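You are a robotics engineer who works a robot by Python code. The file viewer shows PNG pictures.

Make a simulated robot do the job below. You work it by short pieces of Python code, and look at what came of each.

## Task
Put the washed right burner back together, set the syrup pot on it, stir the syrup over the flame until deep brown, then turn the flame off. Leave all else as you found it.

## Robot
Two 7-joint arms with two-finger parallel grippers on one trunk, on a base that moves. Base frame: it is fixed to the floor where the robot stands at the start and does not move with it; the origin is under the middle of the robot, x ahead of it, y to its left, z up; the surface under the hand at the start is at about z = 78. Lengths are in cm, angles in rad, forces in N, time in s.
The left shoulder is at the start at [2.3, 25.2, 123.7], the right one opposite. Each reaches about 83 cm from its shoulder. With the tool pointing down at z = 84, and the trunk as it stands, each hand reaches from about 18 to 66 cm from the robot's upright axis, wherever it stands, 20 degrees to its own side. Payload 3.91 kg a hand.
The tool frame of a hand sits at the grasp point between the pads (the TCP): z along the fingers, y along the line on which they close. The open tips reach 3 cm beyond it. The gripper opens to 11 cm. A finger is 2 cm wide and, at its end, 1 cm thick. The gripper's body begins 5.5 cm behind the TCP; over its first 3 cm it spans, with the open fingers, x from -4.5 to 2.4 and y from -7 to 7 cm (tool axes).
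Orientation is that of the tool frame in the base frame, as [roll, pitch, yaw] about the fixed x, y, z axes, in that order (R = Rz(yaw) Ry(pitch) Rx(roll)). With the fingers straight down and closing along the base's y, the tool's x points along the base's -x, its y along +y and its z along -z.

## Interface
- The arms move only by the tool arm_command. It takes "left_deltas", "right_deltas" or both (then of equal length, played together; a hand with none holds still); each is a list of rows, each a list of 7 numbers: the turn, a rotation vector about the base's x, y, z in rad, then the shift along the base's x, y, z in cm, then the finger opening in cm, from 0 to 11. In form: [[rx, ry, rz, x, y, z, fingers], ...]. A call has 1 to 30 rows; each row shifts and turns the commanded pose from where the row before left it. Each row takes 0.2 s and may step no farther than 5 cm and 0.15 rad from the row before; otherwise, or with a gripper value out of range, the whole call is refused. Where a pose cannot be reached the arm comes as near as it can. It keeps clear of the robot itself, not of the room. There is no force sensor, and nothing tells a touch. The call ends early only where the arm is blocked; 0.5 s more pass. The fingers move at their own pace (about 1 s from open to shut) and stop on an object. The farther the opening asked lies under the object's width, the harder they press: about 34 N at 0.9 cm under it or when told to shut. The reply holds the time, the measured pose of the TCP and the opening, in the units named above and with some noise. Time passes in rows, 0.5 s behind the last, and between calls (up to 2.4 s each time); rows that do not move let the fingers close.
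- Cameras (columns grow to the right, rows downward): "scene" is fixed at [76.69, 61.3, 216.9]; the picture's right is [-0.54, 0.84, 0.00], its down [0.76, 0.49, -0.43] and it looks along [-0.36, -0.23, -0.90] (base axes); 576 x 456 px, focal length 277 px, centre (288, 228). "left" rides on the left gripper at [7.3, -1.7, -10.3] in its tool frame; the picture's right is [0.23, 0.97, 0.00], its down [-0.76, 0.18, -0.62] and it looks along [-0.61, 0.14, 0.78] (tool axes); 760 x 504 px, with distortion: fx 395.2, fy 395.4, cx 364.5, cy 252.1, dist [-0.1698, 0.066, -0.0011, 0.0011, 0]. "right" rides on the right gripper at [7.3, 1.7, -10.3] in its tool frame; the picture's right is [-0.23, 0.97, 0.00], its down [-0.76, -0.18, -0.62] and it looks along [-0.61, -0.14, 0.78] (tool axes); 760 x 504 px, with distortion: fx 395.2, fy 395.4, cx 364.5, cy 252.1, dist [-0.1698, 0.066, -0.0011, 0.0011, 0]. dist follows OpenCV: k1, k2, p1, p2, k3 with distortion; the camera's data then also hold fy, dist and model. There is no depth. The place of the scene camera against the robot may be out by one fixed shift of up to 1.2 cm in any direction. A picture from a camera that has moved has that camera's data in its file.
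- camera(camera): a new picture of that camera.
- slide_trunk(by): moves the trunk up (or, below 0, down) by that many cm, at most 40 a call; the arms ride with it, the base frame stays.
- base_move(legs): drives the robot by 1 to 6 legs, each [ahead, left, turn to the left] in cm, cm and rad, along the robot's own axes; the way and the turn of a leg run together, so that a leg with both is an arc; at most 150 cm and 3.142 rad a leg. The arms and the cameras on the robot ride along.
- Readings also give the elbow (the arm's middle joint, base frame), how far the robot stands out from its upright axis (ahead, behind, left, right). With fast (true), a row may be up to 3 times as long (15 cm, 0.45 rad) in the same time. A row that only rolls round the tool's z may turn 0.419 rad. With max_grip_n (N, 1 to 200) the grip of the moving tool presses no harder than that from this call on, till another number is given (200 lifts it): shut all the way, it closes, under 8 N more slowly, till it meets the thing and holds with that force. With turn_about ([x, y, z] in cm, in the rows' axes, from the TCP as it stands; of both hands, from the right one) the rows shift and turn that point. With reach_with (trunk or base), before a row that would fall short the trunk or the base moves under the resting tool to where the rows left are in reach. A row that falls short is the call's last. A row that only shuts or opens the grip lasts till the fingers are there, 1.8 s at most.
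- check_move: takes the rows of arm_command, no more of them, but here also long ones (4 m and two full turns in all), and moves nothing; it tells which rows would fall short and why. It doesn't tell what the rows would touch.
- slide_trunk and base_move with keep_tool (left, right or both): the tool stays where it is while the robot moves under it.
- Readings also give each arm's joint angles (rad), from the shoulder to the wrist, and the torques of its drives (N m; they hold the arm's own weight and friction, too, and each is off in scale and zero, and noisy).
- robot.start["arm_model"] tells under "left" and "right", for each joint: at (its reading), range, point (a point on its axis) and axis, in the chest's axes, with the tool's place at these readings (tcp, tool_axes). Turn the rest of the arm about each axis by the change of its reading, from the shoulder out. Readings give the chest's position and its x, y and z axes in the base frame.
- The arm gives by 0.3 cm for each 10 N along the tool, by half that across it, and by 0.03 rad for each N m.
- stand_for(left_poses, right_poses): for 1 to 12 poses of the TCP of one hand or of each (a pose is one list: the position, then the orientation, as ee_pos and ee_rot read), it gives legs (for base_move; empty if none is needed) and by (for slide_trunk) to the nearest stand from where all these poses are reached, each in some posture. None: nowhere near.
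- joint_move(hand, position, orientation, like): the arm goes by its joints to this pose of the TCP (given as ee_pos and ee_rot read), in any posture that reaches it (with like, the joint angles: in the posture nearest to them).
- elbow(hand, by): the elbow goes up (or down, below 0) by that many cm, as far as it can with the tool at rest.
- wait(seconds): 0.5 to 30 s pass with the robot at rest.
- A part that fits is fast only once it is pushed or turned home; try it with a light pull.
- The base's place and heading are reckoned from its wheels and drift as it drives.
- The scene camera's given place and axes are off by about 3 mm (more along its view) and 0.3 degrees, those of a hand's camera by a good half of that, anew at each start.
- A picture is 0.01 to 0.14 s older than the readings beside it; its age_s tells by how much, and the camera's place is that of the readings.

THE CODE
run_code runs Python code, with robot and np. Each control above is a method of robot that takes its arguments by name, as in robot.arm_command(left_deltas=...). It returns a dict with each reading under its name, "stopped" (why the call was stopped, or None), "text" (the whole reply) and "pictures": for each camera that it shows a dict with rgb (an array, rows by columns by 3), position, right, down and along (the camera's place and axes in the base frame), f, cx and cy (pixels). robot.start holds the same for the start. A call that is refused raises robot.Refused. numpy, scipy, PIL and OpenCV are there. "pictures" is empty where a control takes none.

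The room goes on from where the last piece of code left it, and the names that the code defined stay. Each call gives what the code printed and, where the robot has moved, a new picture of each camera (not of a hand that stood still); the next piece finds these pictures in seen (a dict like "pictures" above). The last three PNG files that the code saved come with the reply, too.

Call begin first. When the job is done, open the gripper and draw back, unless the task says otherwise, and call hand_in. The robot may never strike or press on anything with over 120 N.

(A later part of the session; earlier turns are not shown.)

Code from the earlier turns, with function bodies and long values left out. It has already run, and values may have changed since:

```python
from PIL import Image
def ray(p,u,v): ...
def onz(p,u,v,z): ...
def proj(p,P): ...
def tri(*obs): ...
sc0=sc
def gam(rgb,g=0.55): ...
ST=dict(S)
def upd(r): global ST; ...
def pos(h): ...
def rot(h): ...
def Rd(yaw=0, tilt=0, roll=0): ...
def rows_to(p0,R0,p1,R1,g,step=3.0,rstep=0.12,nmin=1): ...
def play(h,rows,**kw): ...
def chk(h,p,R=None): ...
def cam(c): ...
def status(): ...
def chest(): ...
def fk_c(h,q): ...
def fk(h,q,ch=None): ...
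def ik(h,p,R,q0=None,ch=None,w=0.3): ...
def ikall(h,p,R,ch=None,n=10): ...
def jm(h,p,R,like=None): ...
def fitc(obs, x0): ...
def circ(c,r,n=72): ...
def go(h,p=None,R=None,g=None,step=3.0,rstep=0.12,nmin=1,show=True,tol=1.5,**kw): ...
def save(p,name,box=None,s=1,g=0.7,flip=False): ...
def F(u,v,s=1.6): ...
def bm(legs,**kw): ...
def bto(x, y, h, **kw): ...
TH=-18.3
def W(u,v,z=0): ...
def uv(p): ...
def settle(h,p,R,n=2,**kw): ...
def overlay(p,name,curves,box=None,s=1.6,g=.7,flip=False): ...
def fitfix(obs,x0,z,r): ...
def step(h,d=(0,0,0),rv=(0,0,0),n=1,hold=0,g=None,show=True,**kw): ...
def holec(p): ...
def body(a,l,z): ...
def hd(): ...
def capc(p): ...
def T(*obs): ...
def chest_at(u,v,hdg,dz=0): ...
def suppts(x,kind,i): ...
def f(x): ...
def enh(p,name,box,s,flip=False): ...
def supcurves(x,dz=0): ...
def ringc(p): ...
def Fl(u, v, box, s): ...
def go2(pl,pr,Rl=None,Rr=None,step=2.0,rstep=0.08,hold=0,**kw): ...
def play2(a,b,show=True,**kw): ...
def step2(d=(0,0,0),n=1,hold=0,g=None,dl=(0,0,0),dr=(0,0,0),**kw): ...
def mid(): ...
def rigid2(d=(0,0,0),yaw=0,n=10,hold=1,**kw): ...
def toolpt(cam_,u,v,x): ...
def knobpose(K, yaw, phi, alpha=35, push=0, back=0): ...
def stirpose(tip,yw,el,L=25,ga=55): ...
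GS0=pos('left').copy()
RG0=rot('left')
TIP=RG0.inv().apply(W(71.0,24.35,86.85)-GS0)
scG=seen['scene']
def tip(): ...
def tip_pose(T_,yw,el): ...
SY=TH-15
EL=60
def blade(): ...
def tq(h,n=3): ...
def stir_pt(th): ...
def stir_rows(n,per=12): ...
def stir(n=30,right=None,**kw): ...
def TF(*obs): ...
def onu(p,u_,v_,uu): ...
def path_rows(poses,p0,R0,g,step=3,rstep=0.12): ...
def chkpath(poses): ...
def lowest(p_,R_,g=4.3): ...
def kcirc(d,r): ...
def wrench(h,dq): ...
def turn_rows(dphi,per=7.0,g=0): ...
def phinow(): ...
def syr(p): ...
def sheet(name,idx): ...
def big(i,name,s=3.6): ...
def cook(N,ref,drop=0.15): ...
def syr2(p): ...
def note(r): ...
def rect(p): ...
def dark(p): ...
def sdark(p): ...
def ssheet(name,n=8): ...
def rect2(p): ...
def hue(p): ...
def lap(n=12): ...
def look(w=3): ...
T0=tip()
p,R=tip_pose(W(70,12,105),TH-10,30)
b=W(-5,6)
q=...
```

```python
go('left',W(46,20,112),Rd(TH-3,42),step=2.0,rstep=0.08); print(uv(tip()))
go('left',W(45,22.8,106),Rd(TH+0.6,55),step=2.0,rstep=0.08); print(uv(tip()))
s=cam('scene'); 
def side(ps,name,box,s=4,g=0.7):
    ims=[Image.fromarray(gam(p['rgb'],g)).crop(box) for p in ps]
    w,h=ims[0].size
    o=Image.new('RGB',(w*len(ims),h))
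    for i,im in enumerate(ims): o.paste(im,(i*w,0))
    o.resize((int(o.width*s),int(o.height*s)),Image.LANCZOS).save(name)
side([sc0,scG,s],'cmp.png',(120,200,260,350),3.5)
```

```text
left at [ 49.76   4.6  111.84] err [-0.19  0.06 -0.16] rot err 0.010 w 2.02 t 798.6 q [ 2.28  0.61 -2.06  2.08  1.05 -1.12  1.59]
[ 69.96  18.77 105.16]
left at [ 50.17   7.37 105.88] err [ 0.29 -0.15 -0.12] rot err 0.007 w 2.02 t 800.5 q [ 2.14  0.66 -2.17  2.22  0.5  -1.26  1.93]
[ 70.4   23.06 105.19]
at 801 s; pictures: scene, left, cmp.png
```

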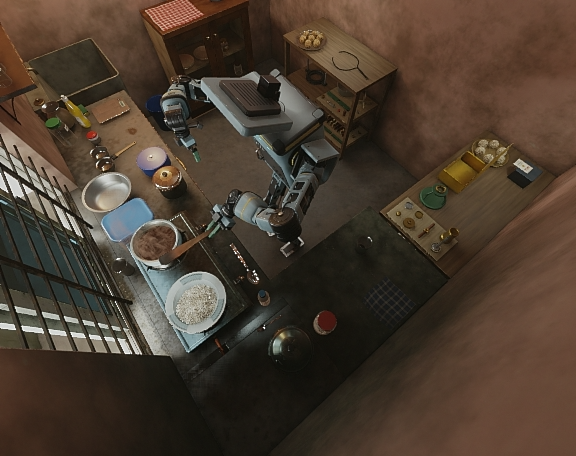

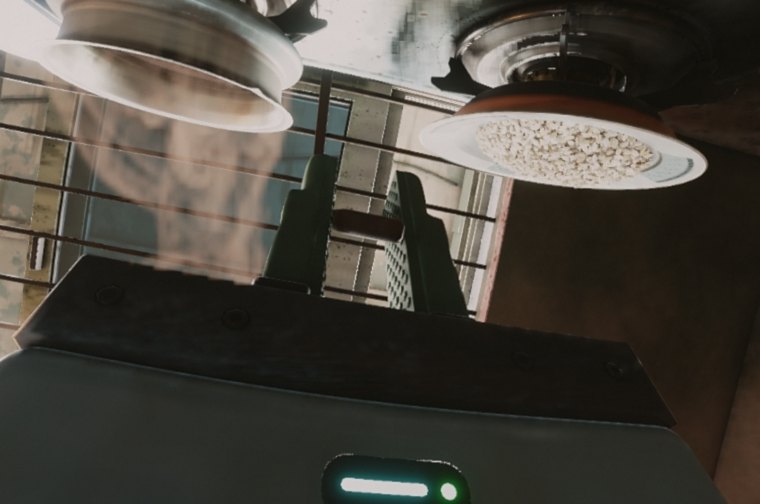

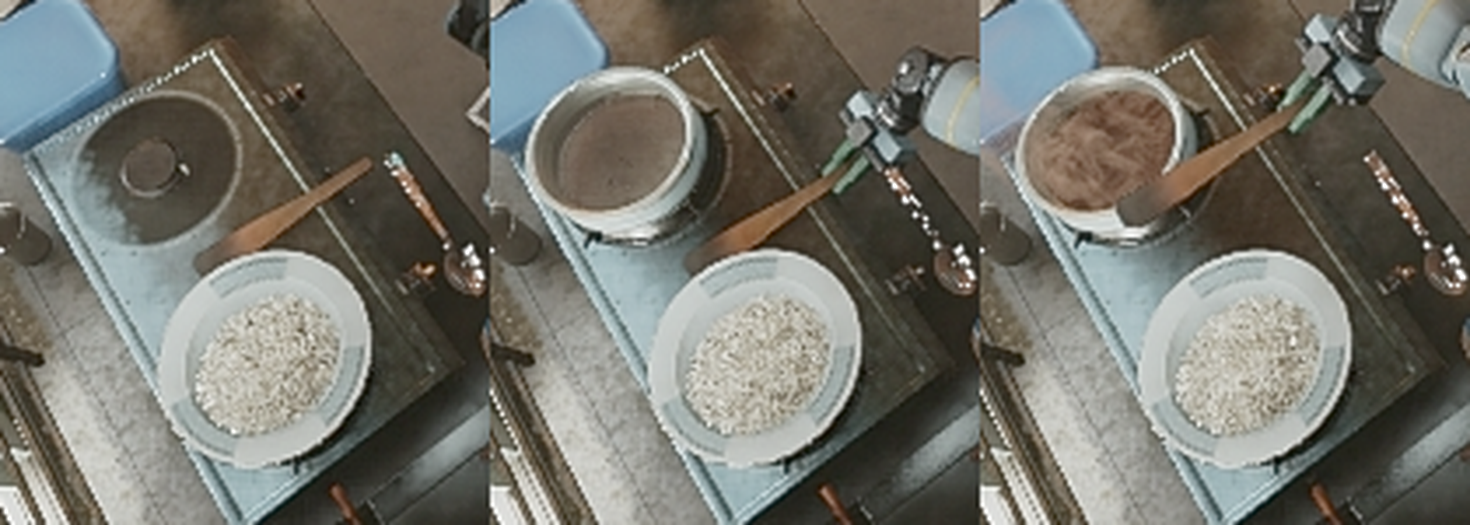

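```python
def pj(p,X):
    d=np.array(X)-np.array(p['position']); z=d@np.array(p['along'])
    return np.array([p['cx']+p['f']*(d@np.array(p['right']))/z, p['cy']+p['f']*(d@np.array(p['down']))/z])
def mark(p,pts,box,s=6,g=0.7):
    from PIL import ImageDraw
    im=Image.fromarray(gam(p['rgb'],g)).crop(box); im=im.resize((im.width*s,im.height*s),Image.LANCZOS)
    d=ImageDraw.Draw(im)
    for X in pts:
        x,y=(pj(p,X)+0.5-np.array(box[:2]))*s
        d.ellipse([x-3,y-3,x+3,y+3],outline=(255,0,0))
    return im
box=(140,205,245,295)
a=mark(scG,[GS0,GS0+RG0.apply(TIP)],box); b=mark(s,[pos('left'),tip()],box)
o=Image.new('RGB',(a.width*2,a.height)); o.paste(a,(0,0)); o.paste(b,(a.width,0)); o.save('cmp.png')
```

```text
at 801 s; pictures: cmp.png
```

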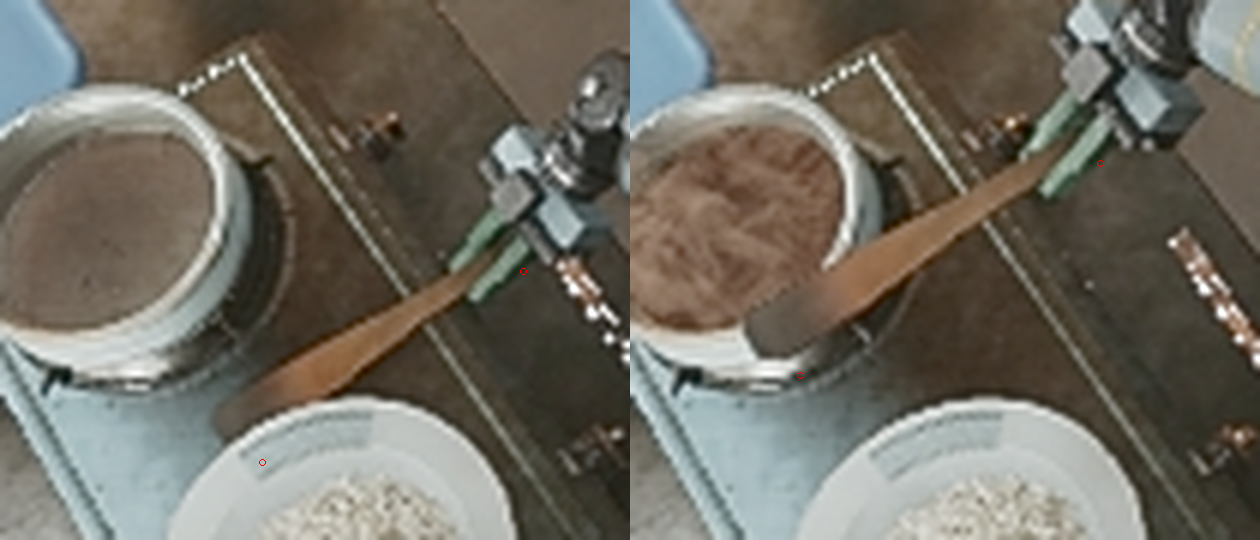

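```python
go('left',W(45.4,22.8,98),RG0,step=1.5); print(uv(tip()))
go('left',W(45.7,22.9,91.5),RG0,step=1.5); print(uv(tip()))
go('left',W(45.9,23.9,89.3),RG0,step=0.8); print(uv(tip()))
step('left',(0,0,0),n=1)
s=cam('scene'); side([scG,s],'cmp.png',(140,205,245,295),6)
```

```text
left at [50.27  7.17 98.07] err [ 0.01 -0.22  0.07] rot err 0.007 w 2.02 t 802.2 q [ 1.9   0.63 -2.18  2.12  0.28 -1.28  1.99]
[70.56 23.06 97.58]
left at [50.45  7.55 91.48] err [-0.13  0.16 -0.02] rot err 0.005 w 2.02 t 803.7 q [ 1.71  0.62 -2.16  2.    0.13 -1.24  2.  ]
[70.62 23.2  90.94]
left at [51.11  8.39 89.41] err [0.03 0.11 0.11] rot err 0.004 w 2.02 t 804.7 q [ 1.68  0.61 -2.19  1.95  0.08 -1.21  2.04]
[70.98 24.37 88.9 ]
left [51.13  8.42 89.41] w 2.02 tq [16.45  1.45  6.72  1.22 -0.85 -0.33  0.  ] t 805.0
at 805 s; pictures: scene, left, cmp.png
```

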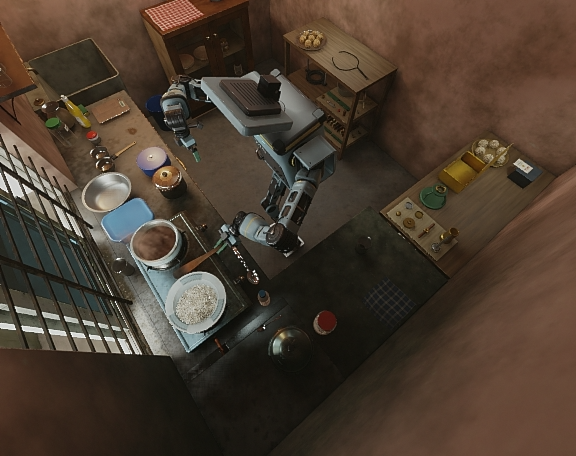

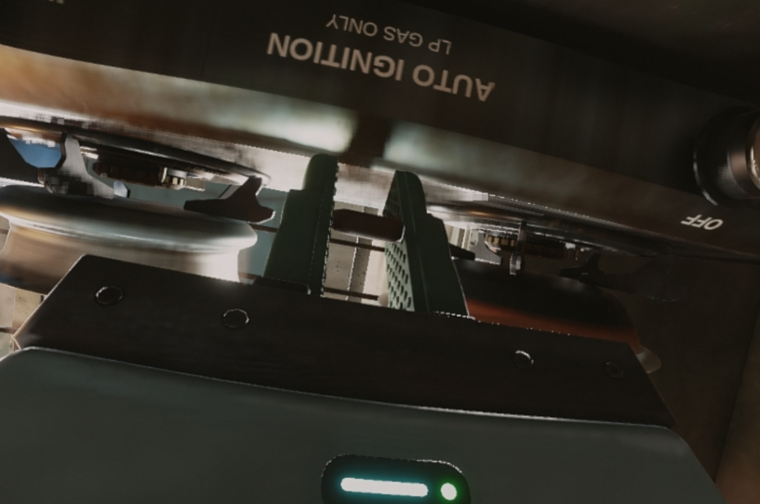

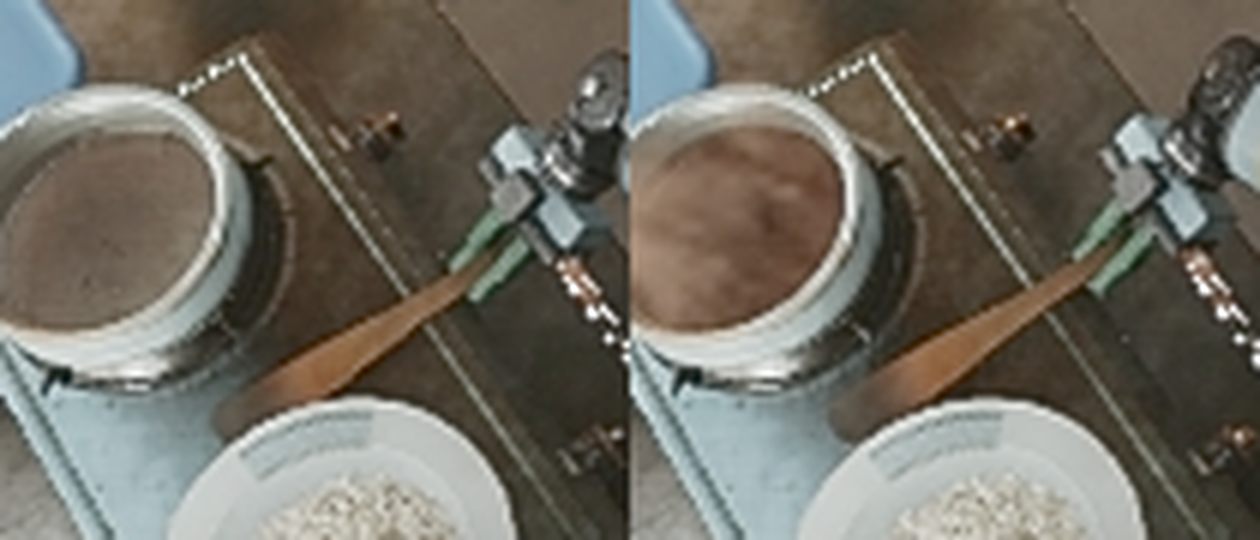

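```python
for dz in (-0.7,-0.5,-0.3,-0.3,-0.2):
    step('left',(0,0,dz),n=1); print(np.round(uv(tip()),2))
```

```text
left [51.09  8.34 88.74] w 2.02 tq [16.31  0.53  7.13  0.91 -0.76 -0.2  -0.05] t 805.7
[70.98 24.31 88.23]
left [51.16  8.24 88.08] w 2.02 tq [16.17  1.2   6.48  1.07 -0.87 -0.19 -0.01] t 806.4
[71.07 24.22 87.52]
left [51.23  8.37 87.92] w 2.02 tq [16.43  0.36  6.93  1.12 -0.8  -0.29 -0.03] t 807.0
[71.1  24.38 87.33]
left [51.21  8.38 87.54] w 2.02 tq [16.18  0.93  6.91  1.24 -0.79 -0.23 -0.04] t 807.6
[71.08 24.38 86.95]
left [51.13  8.27 87.36] w 2.02 tq [15.76  0.46  7.    1.34 -0.87 -0.35 -0.01] t 808.1
[71.04 24.26 86.77]
at 808 s; pictures: scene, left
```

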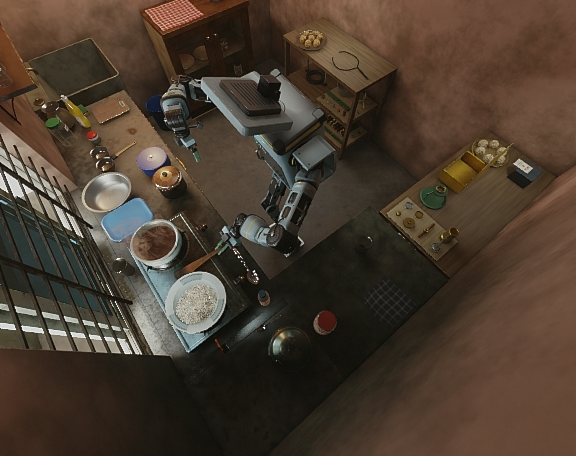

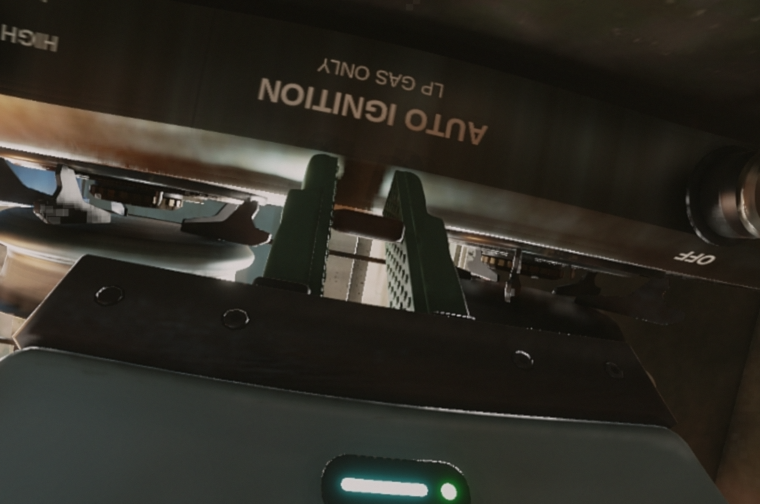

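```python
for dz in (-0.15,-0.15):
    step('left',(0,0,dz),n=1); print(np.round(uv(tip()),2))
```

```text
left [51.25  8.46 87.28] w 2.02 tq [15.45  0.51  6.63  1.09 -0.89 -0.22  0.02] t 808.7
[71.09 24.47 86.69]
left [51.27  8.34 87.18] w 2.02 tq [15.44  1.76  6.65  0.92 -0.87 -0.24  0.02] t 809.2
[71.15 24.37 86.64]
at 809 s; pictures: scene
```

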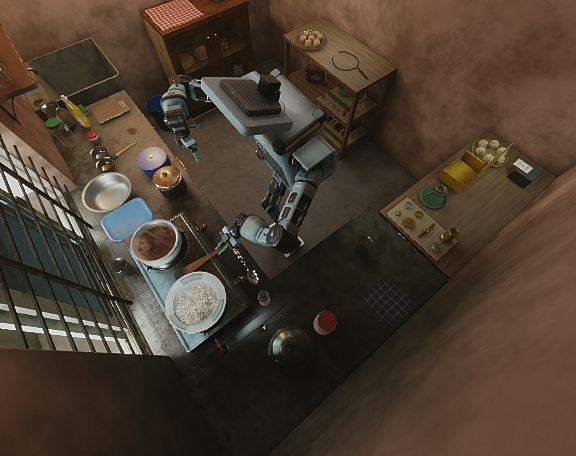

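```python
step('left',(0,0,0),n=1,hold=1,g=2.6)
step('left',(0,0,0),n=1,hold=1,g=3.5)
step('left',(0,0,0),n=1,hold=2,g=5.0)
s=cam('scene'); side([scG,s],'cmp.png',(140,205,245,295),6)
save(cam('left'),'l.png',(200,60,560,330),2.5,0.6)
```

```text
left [51.2   8.4  87.03] w 2.64 tq [15.46  1.08  6.75  0.94 -0.75 -0.25 -0.02] t 810.0
left [51.2   8.41 87.02] w 3.55 tq [15.72  0.98  6.62  1.09 -0.75 -0.26 -0.03] t 810.8
left [51.2   8.41 87.03] w 5.05 tq [15.54  0.9   6.64  0.94 -0.76 -0.26 -0.03] t 811.8
at 812 s; pictures: scene, left, cmp.png, l.png
```

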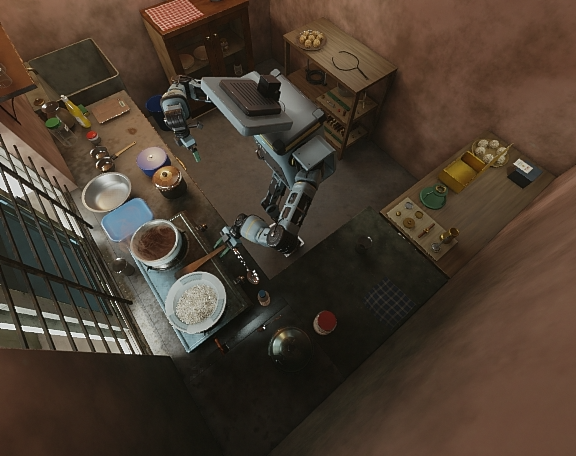

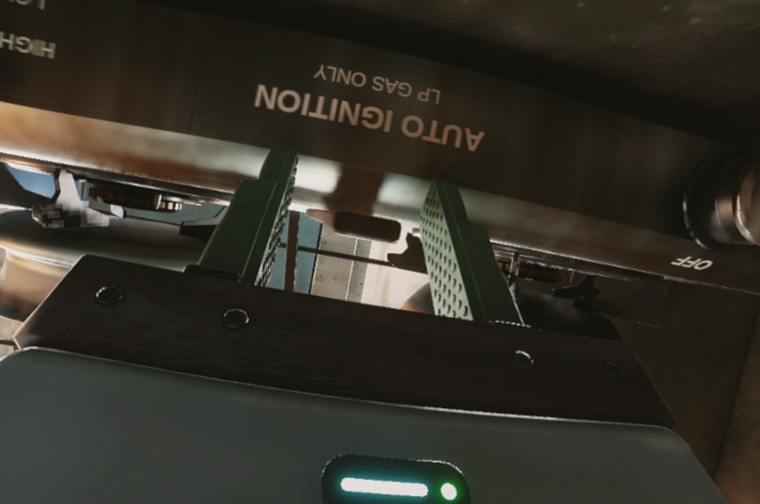

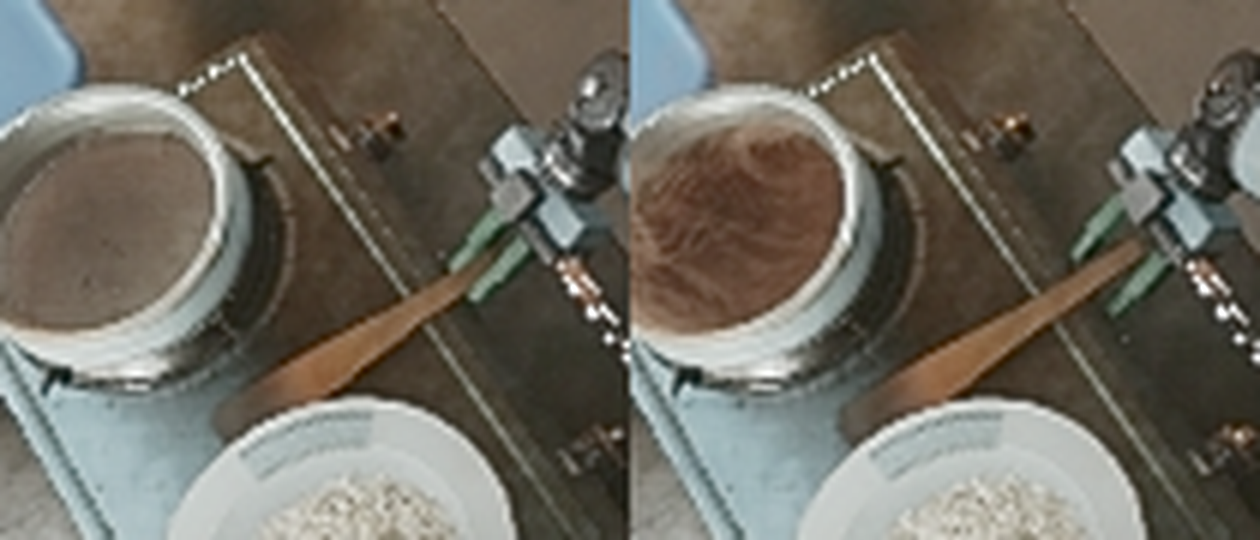

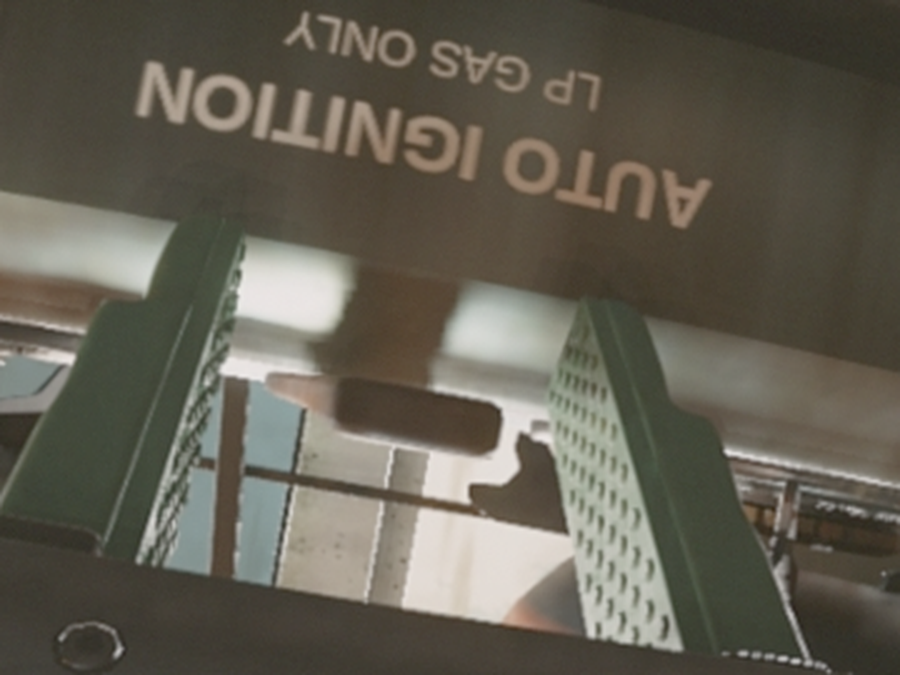

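```python
zt=rot('left').apply([0,0,1])
go('left',pos('left')-6*zt,None,step=1.5)
go('left',W(42,24,104),Rd(TH,40),step=2.5)
go('left',W(42,24,113),Rd(TH,15),g=11,step=2.5)
s=cam('scene'); side([sc0,s],'cmp.png',(120,200,280,360),4.5)
```

```text
left at [46.36  9.86 90.63] err [-0.11 -0.04  0.22] rot err 0.000 w 5.05 t 813.4 q [ 1.64  0.68 -2.17  2.13  0.03 -1.36  2.02]
left at [ 47.35   9.49 103.92] err [-0.06 -0.11 -0.08] rot err 0.005 w 5.05 t 815.1 q [ 2.04  0.76 -2.01  2.23  0.8  -1.24  1.68]
left at [ 47.56   9.54 112.98] err [ 0.15 -0.06 -0.02] rot err 0.006 w 10.97 t 816.4 q [ 2.21  0.72 -1.84  1.94  1.61 -1.37  1.2 ]
at 816 s; pictures: scene, left, cmp.png
```

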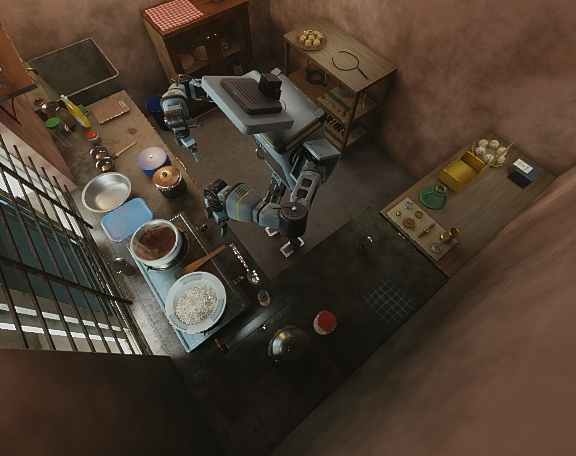

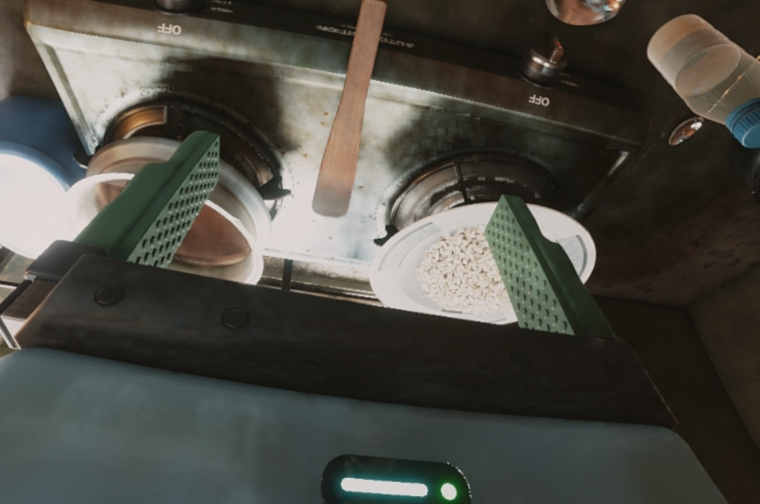

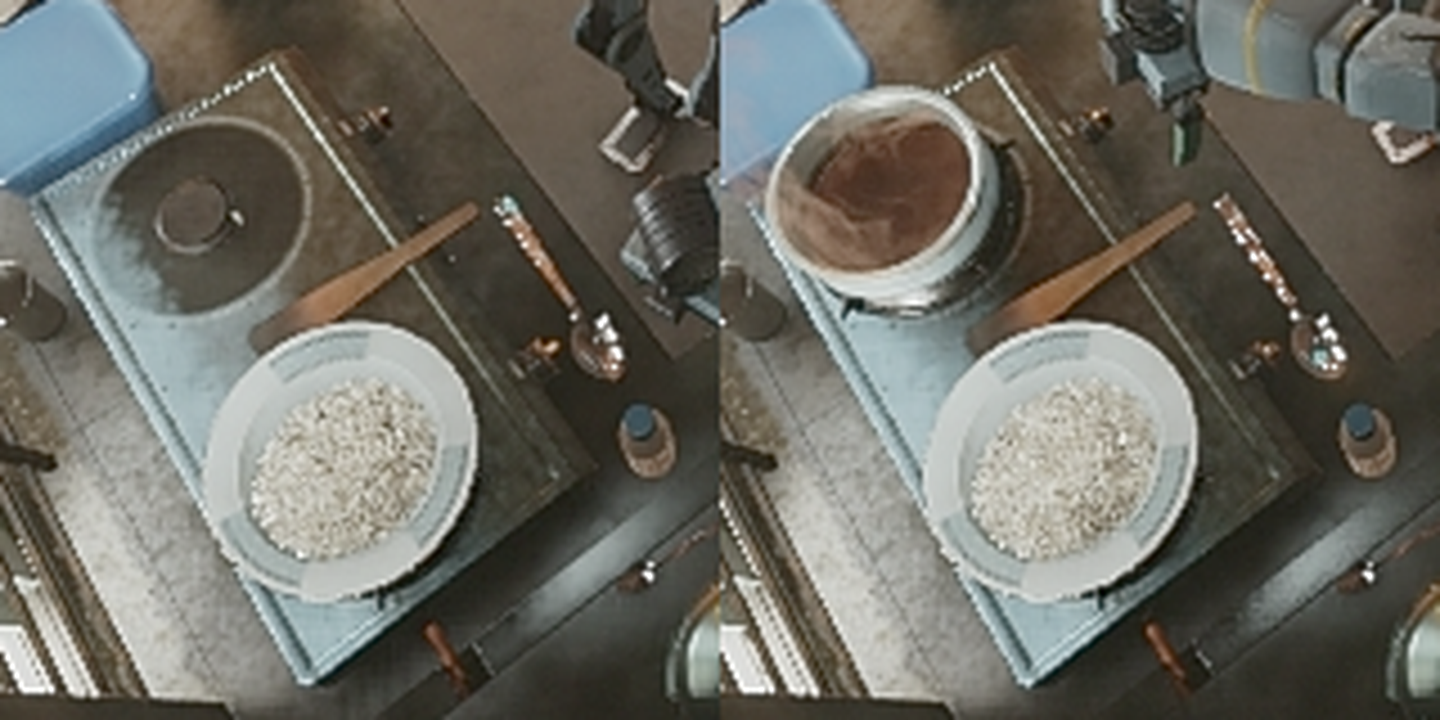

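```python
go('left',W(50,9,115),Rd(TH,10),step=3)
ps=[]
for i in range(6):
    upd(robot.wait(seconds=1.0)); ps.append(cam('left'))
mn=np.min([p['rgb'] for p in ps],axis=0)
Image.fromarray(mn).save('l.png')
print(ST['t'])
```

```text
left at [ 50.2   -7.   115.02] err [-0.1   0.15  0.02] rot err 0.003 w 10.97 t 818.6 q [ 2.15  0.18 -1.77  1.29  1.77 -1.45  1.07]
824.6
at 825 s; pictures: scene, left, l.png
```

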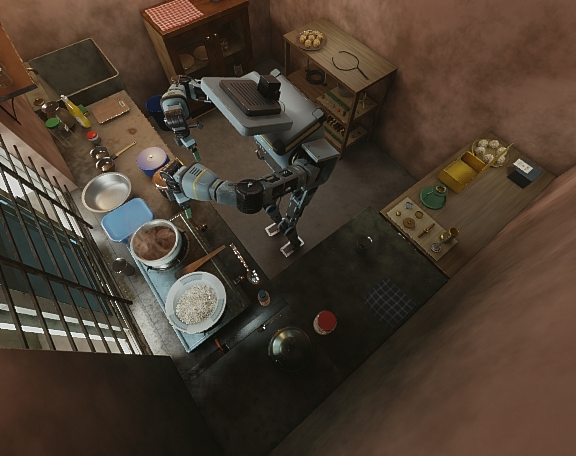

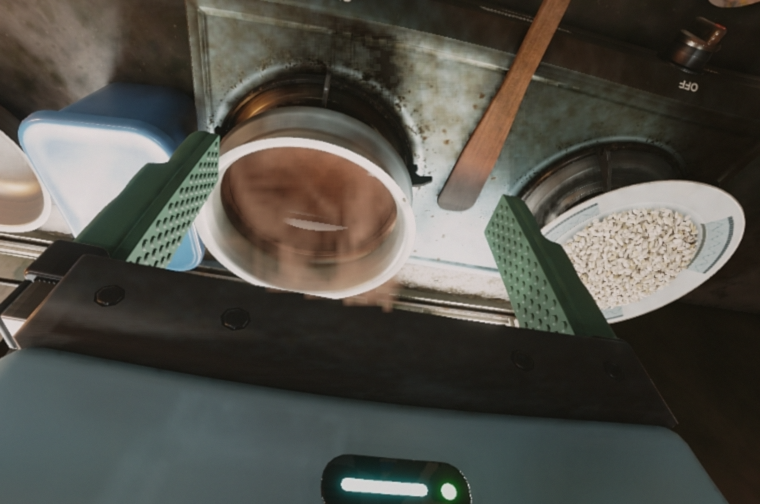

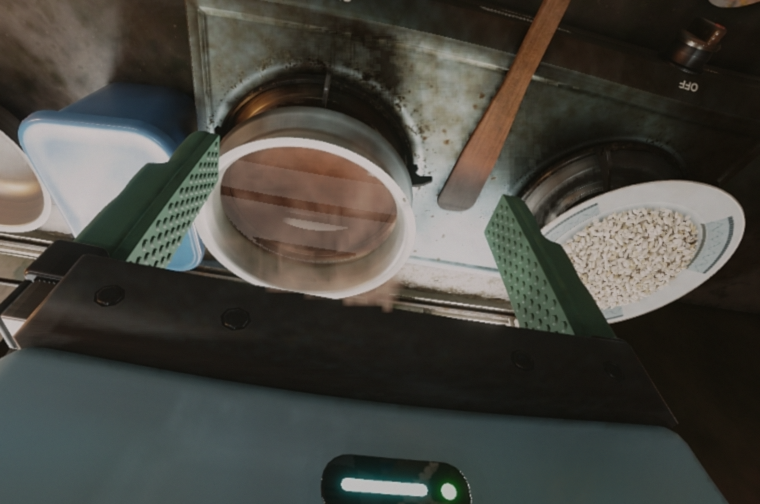

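```python
go('left',W(38,12,108),Rd(TH-5,15),step=3)
p=cam('left'); save(p,'l.png',(150,0,620,300),2.5,0.6,flip=True)
```

```text
left at [ 39.8   -0.84 108.17] err [-0.05 -0.3   0.17] rot err 0.008 w 10.97 t 826.3 q [ 2.16  0.4  -1.86  1.96  1.55 -1.27  1.46]
at 826 s; pictures: scene, left, l.png
```

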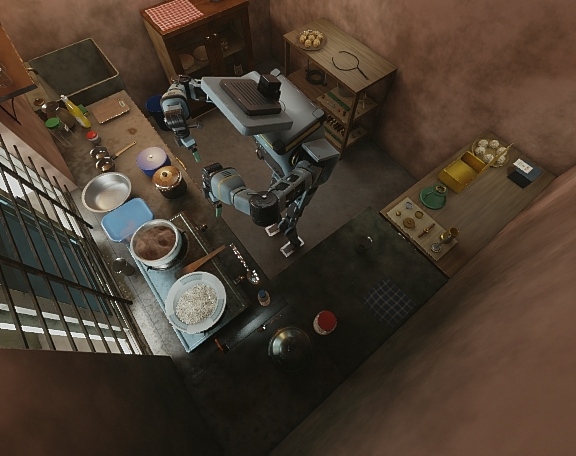

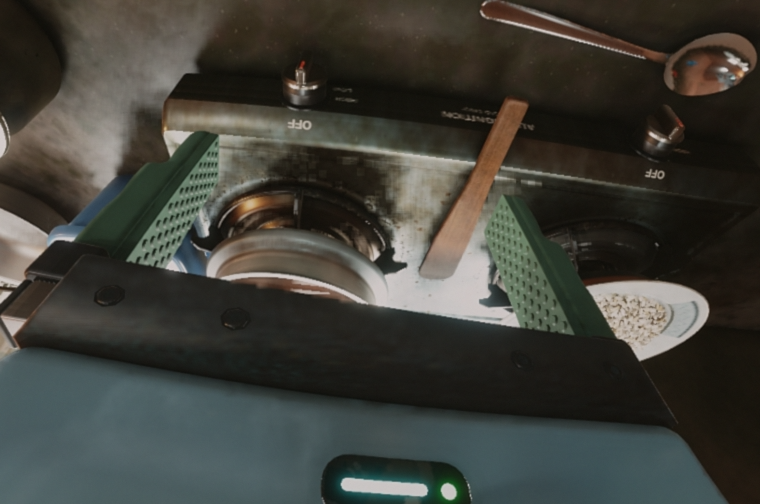

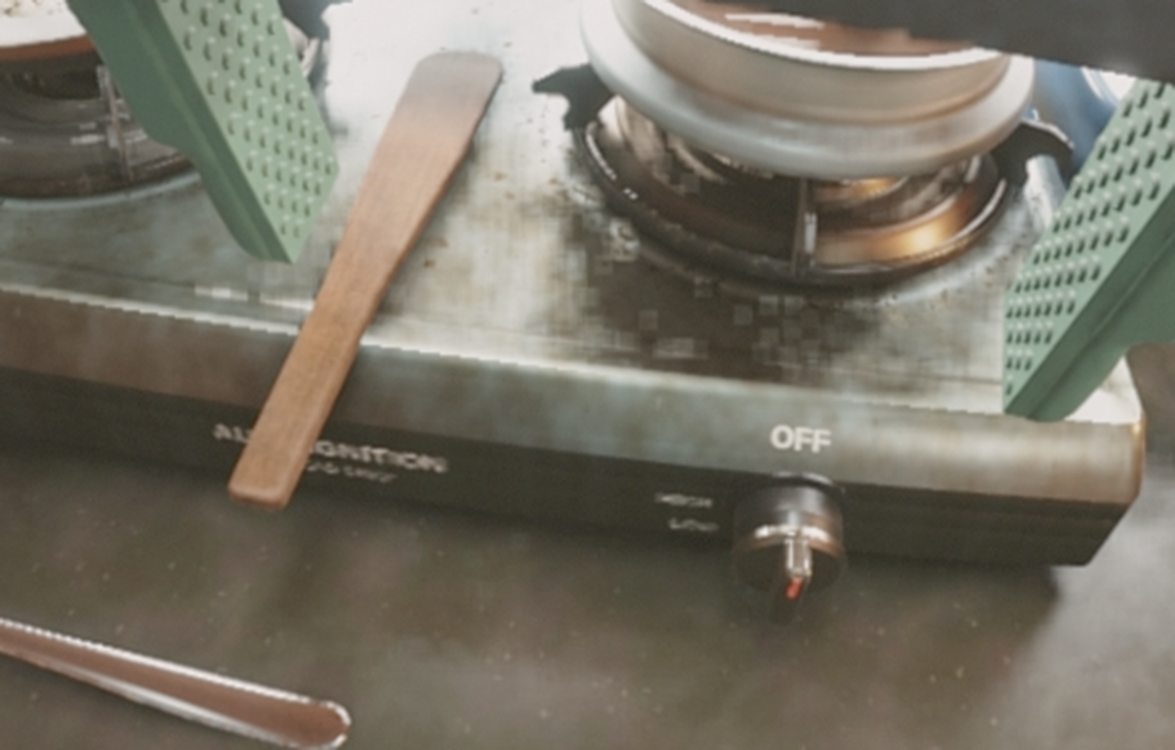

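```python
go('left',W(33,27,112),Rd(TH,5),step=3)
print(uv(pos('left')),uv(pos('right')))
s=cam('scene')
side([sc0,s],'cmp1.png',(20,40,240,290),3.4)
side([sc0,s],'cmp2.png',(130,200,460,400),2.4)
side([sc0,s],'cmp3.png',(130,0,576,290),1.8)
```

```text
left at [ 39.96  15.62 111.75] err [ 0.15  0.35 -0.25] rot err 0.002 w 10.97 t 828.1 q [ 2.28  0.88 -1.88  2.18  1.76 -1.43  1.24]
[ 33.03  27.38 111.75] [ 33.11 -17.64 112.89]
at 828 s; pictures: scene, left, cmp1.png, cmp2.png, cmp3.png
```

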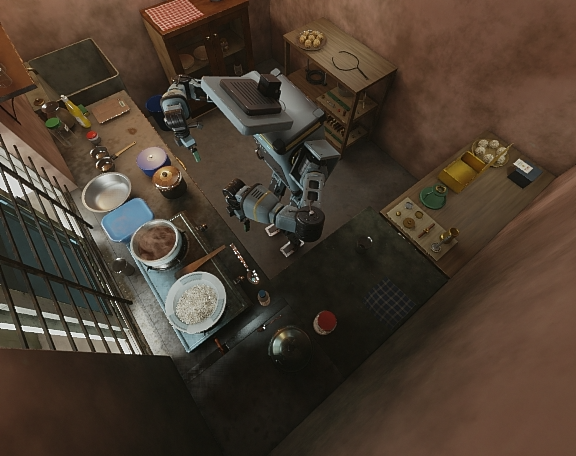

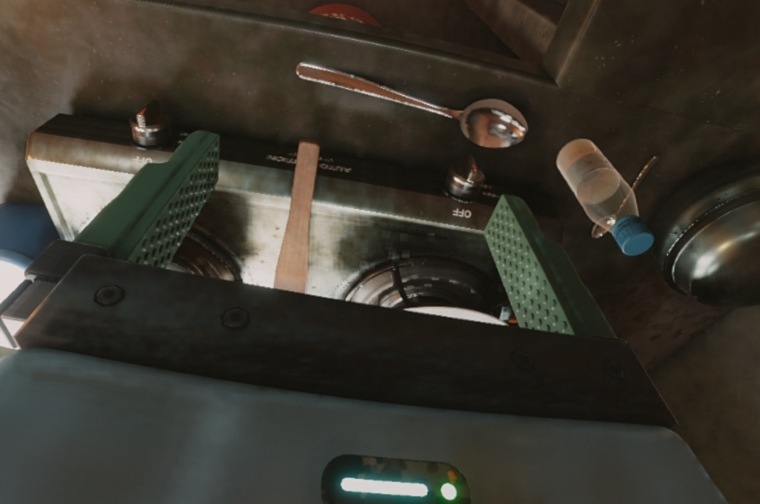

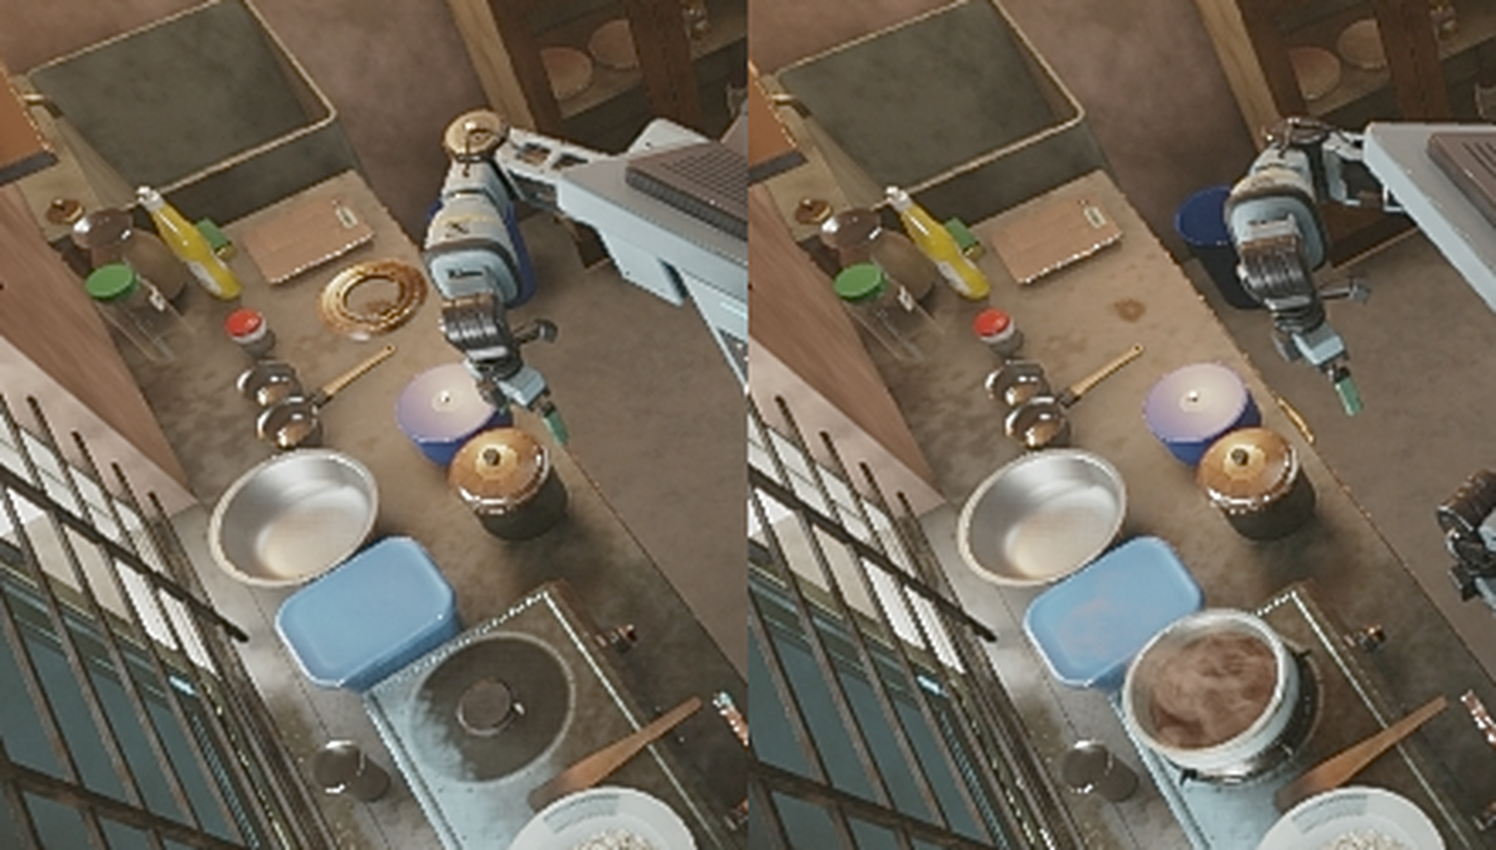

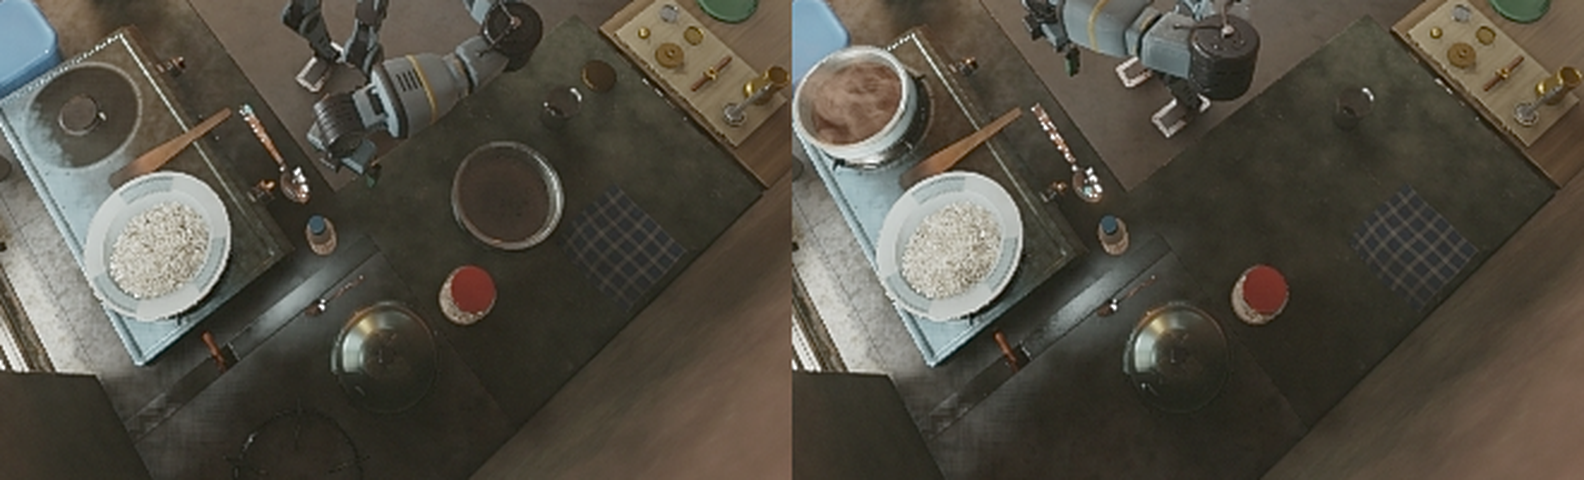

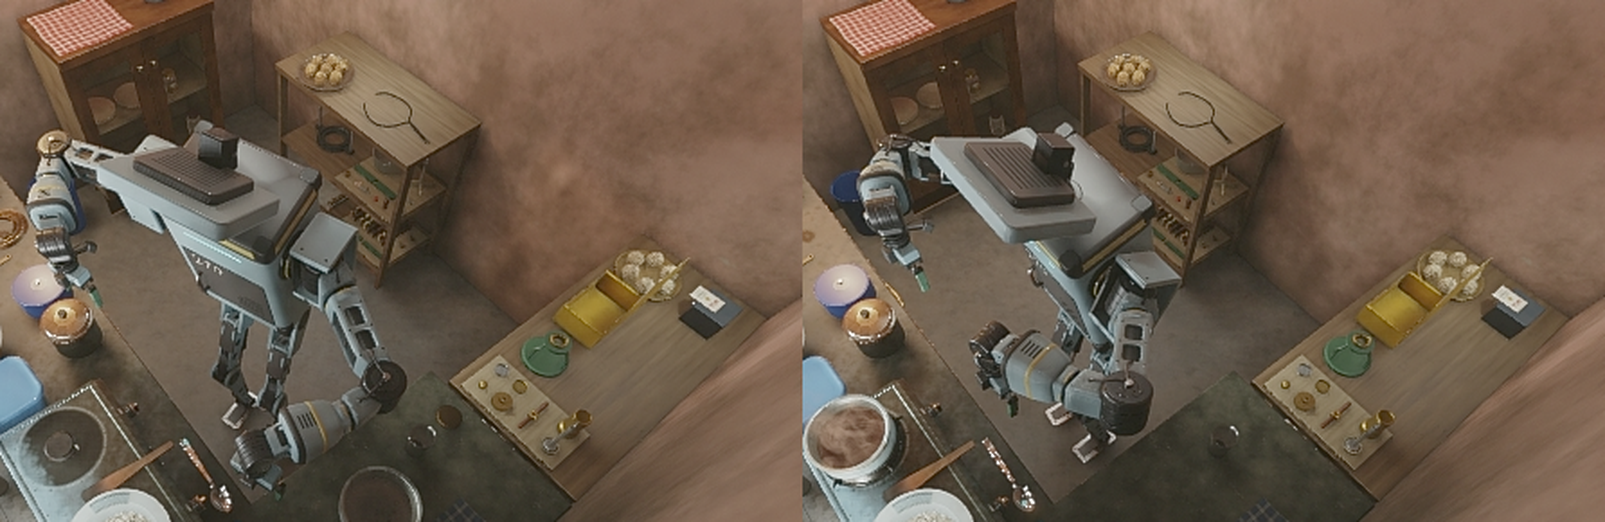

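Request:
hand_in()

```text
Handed in.
```

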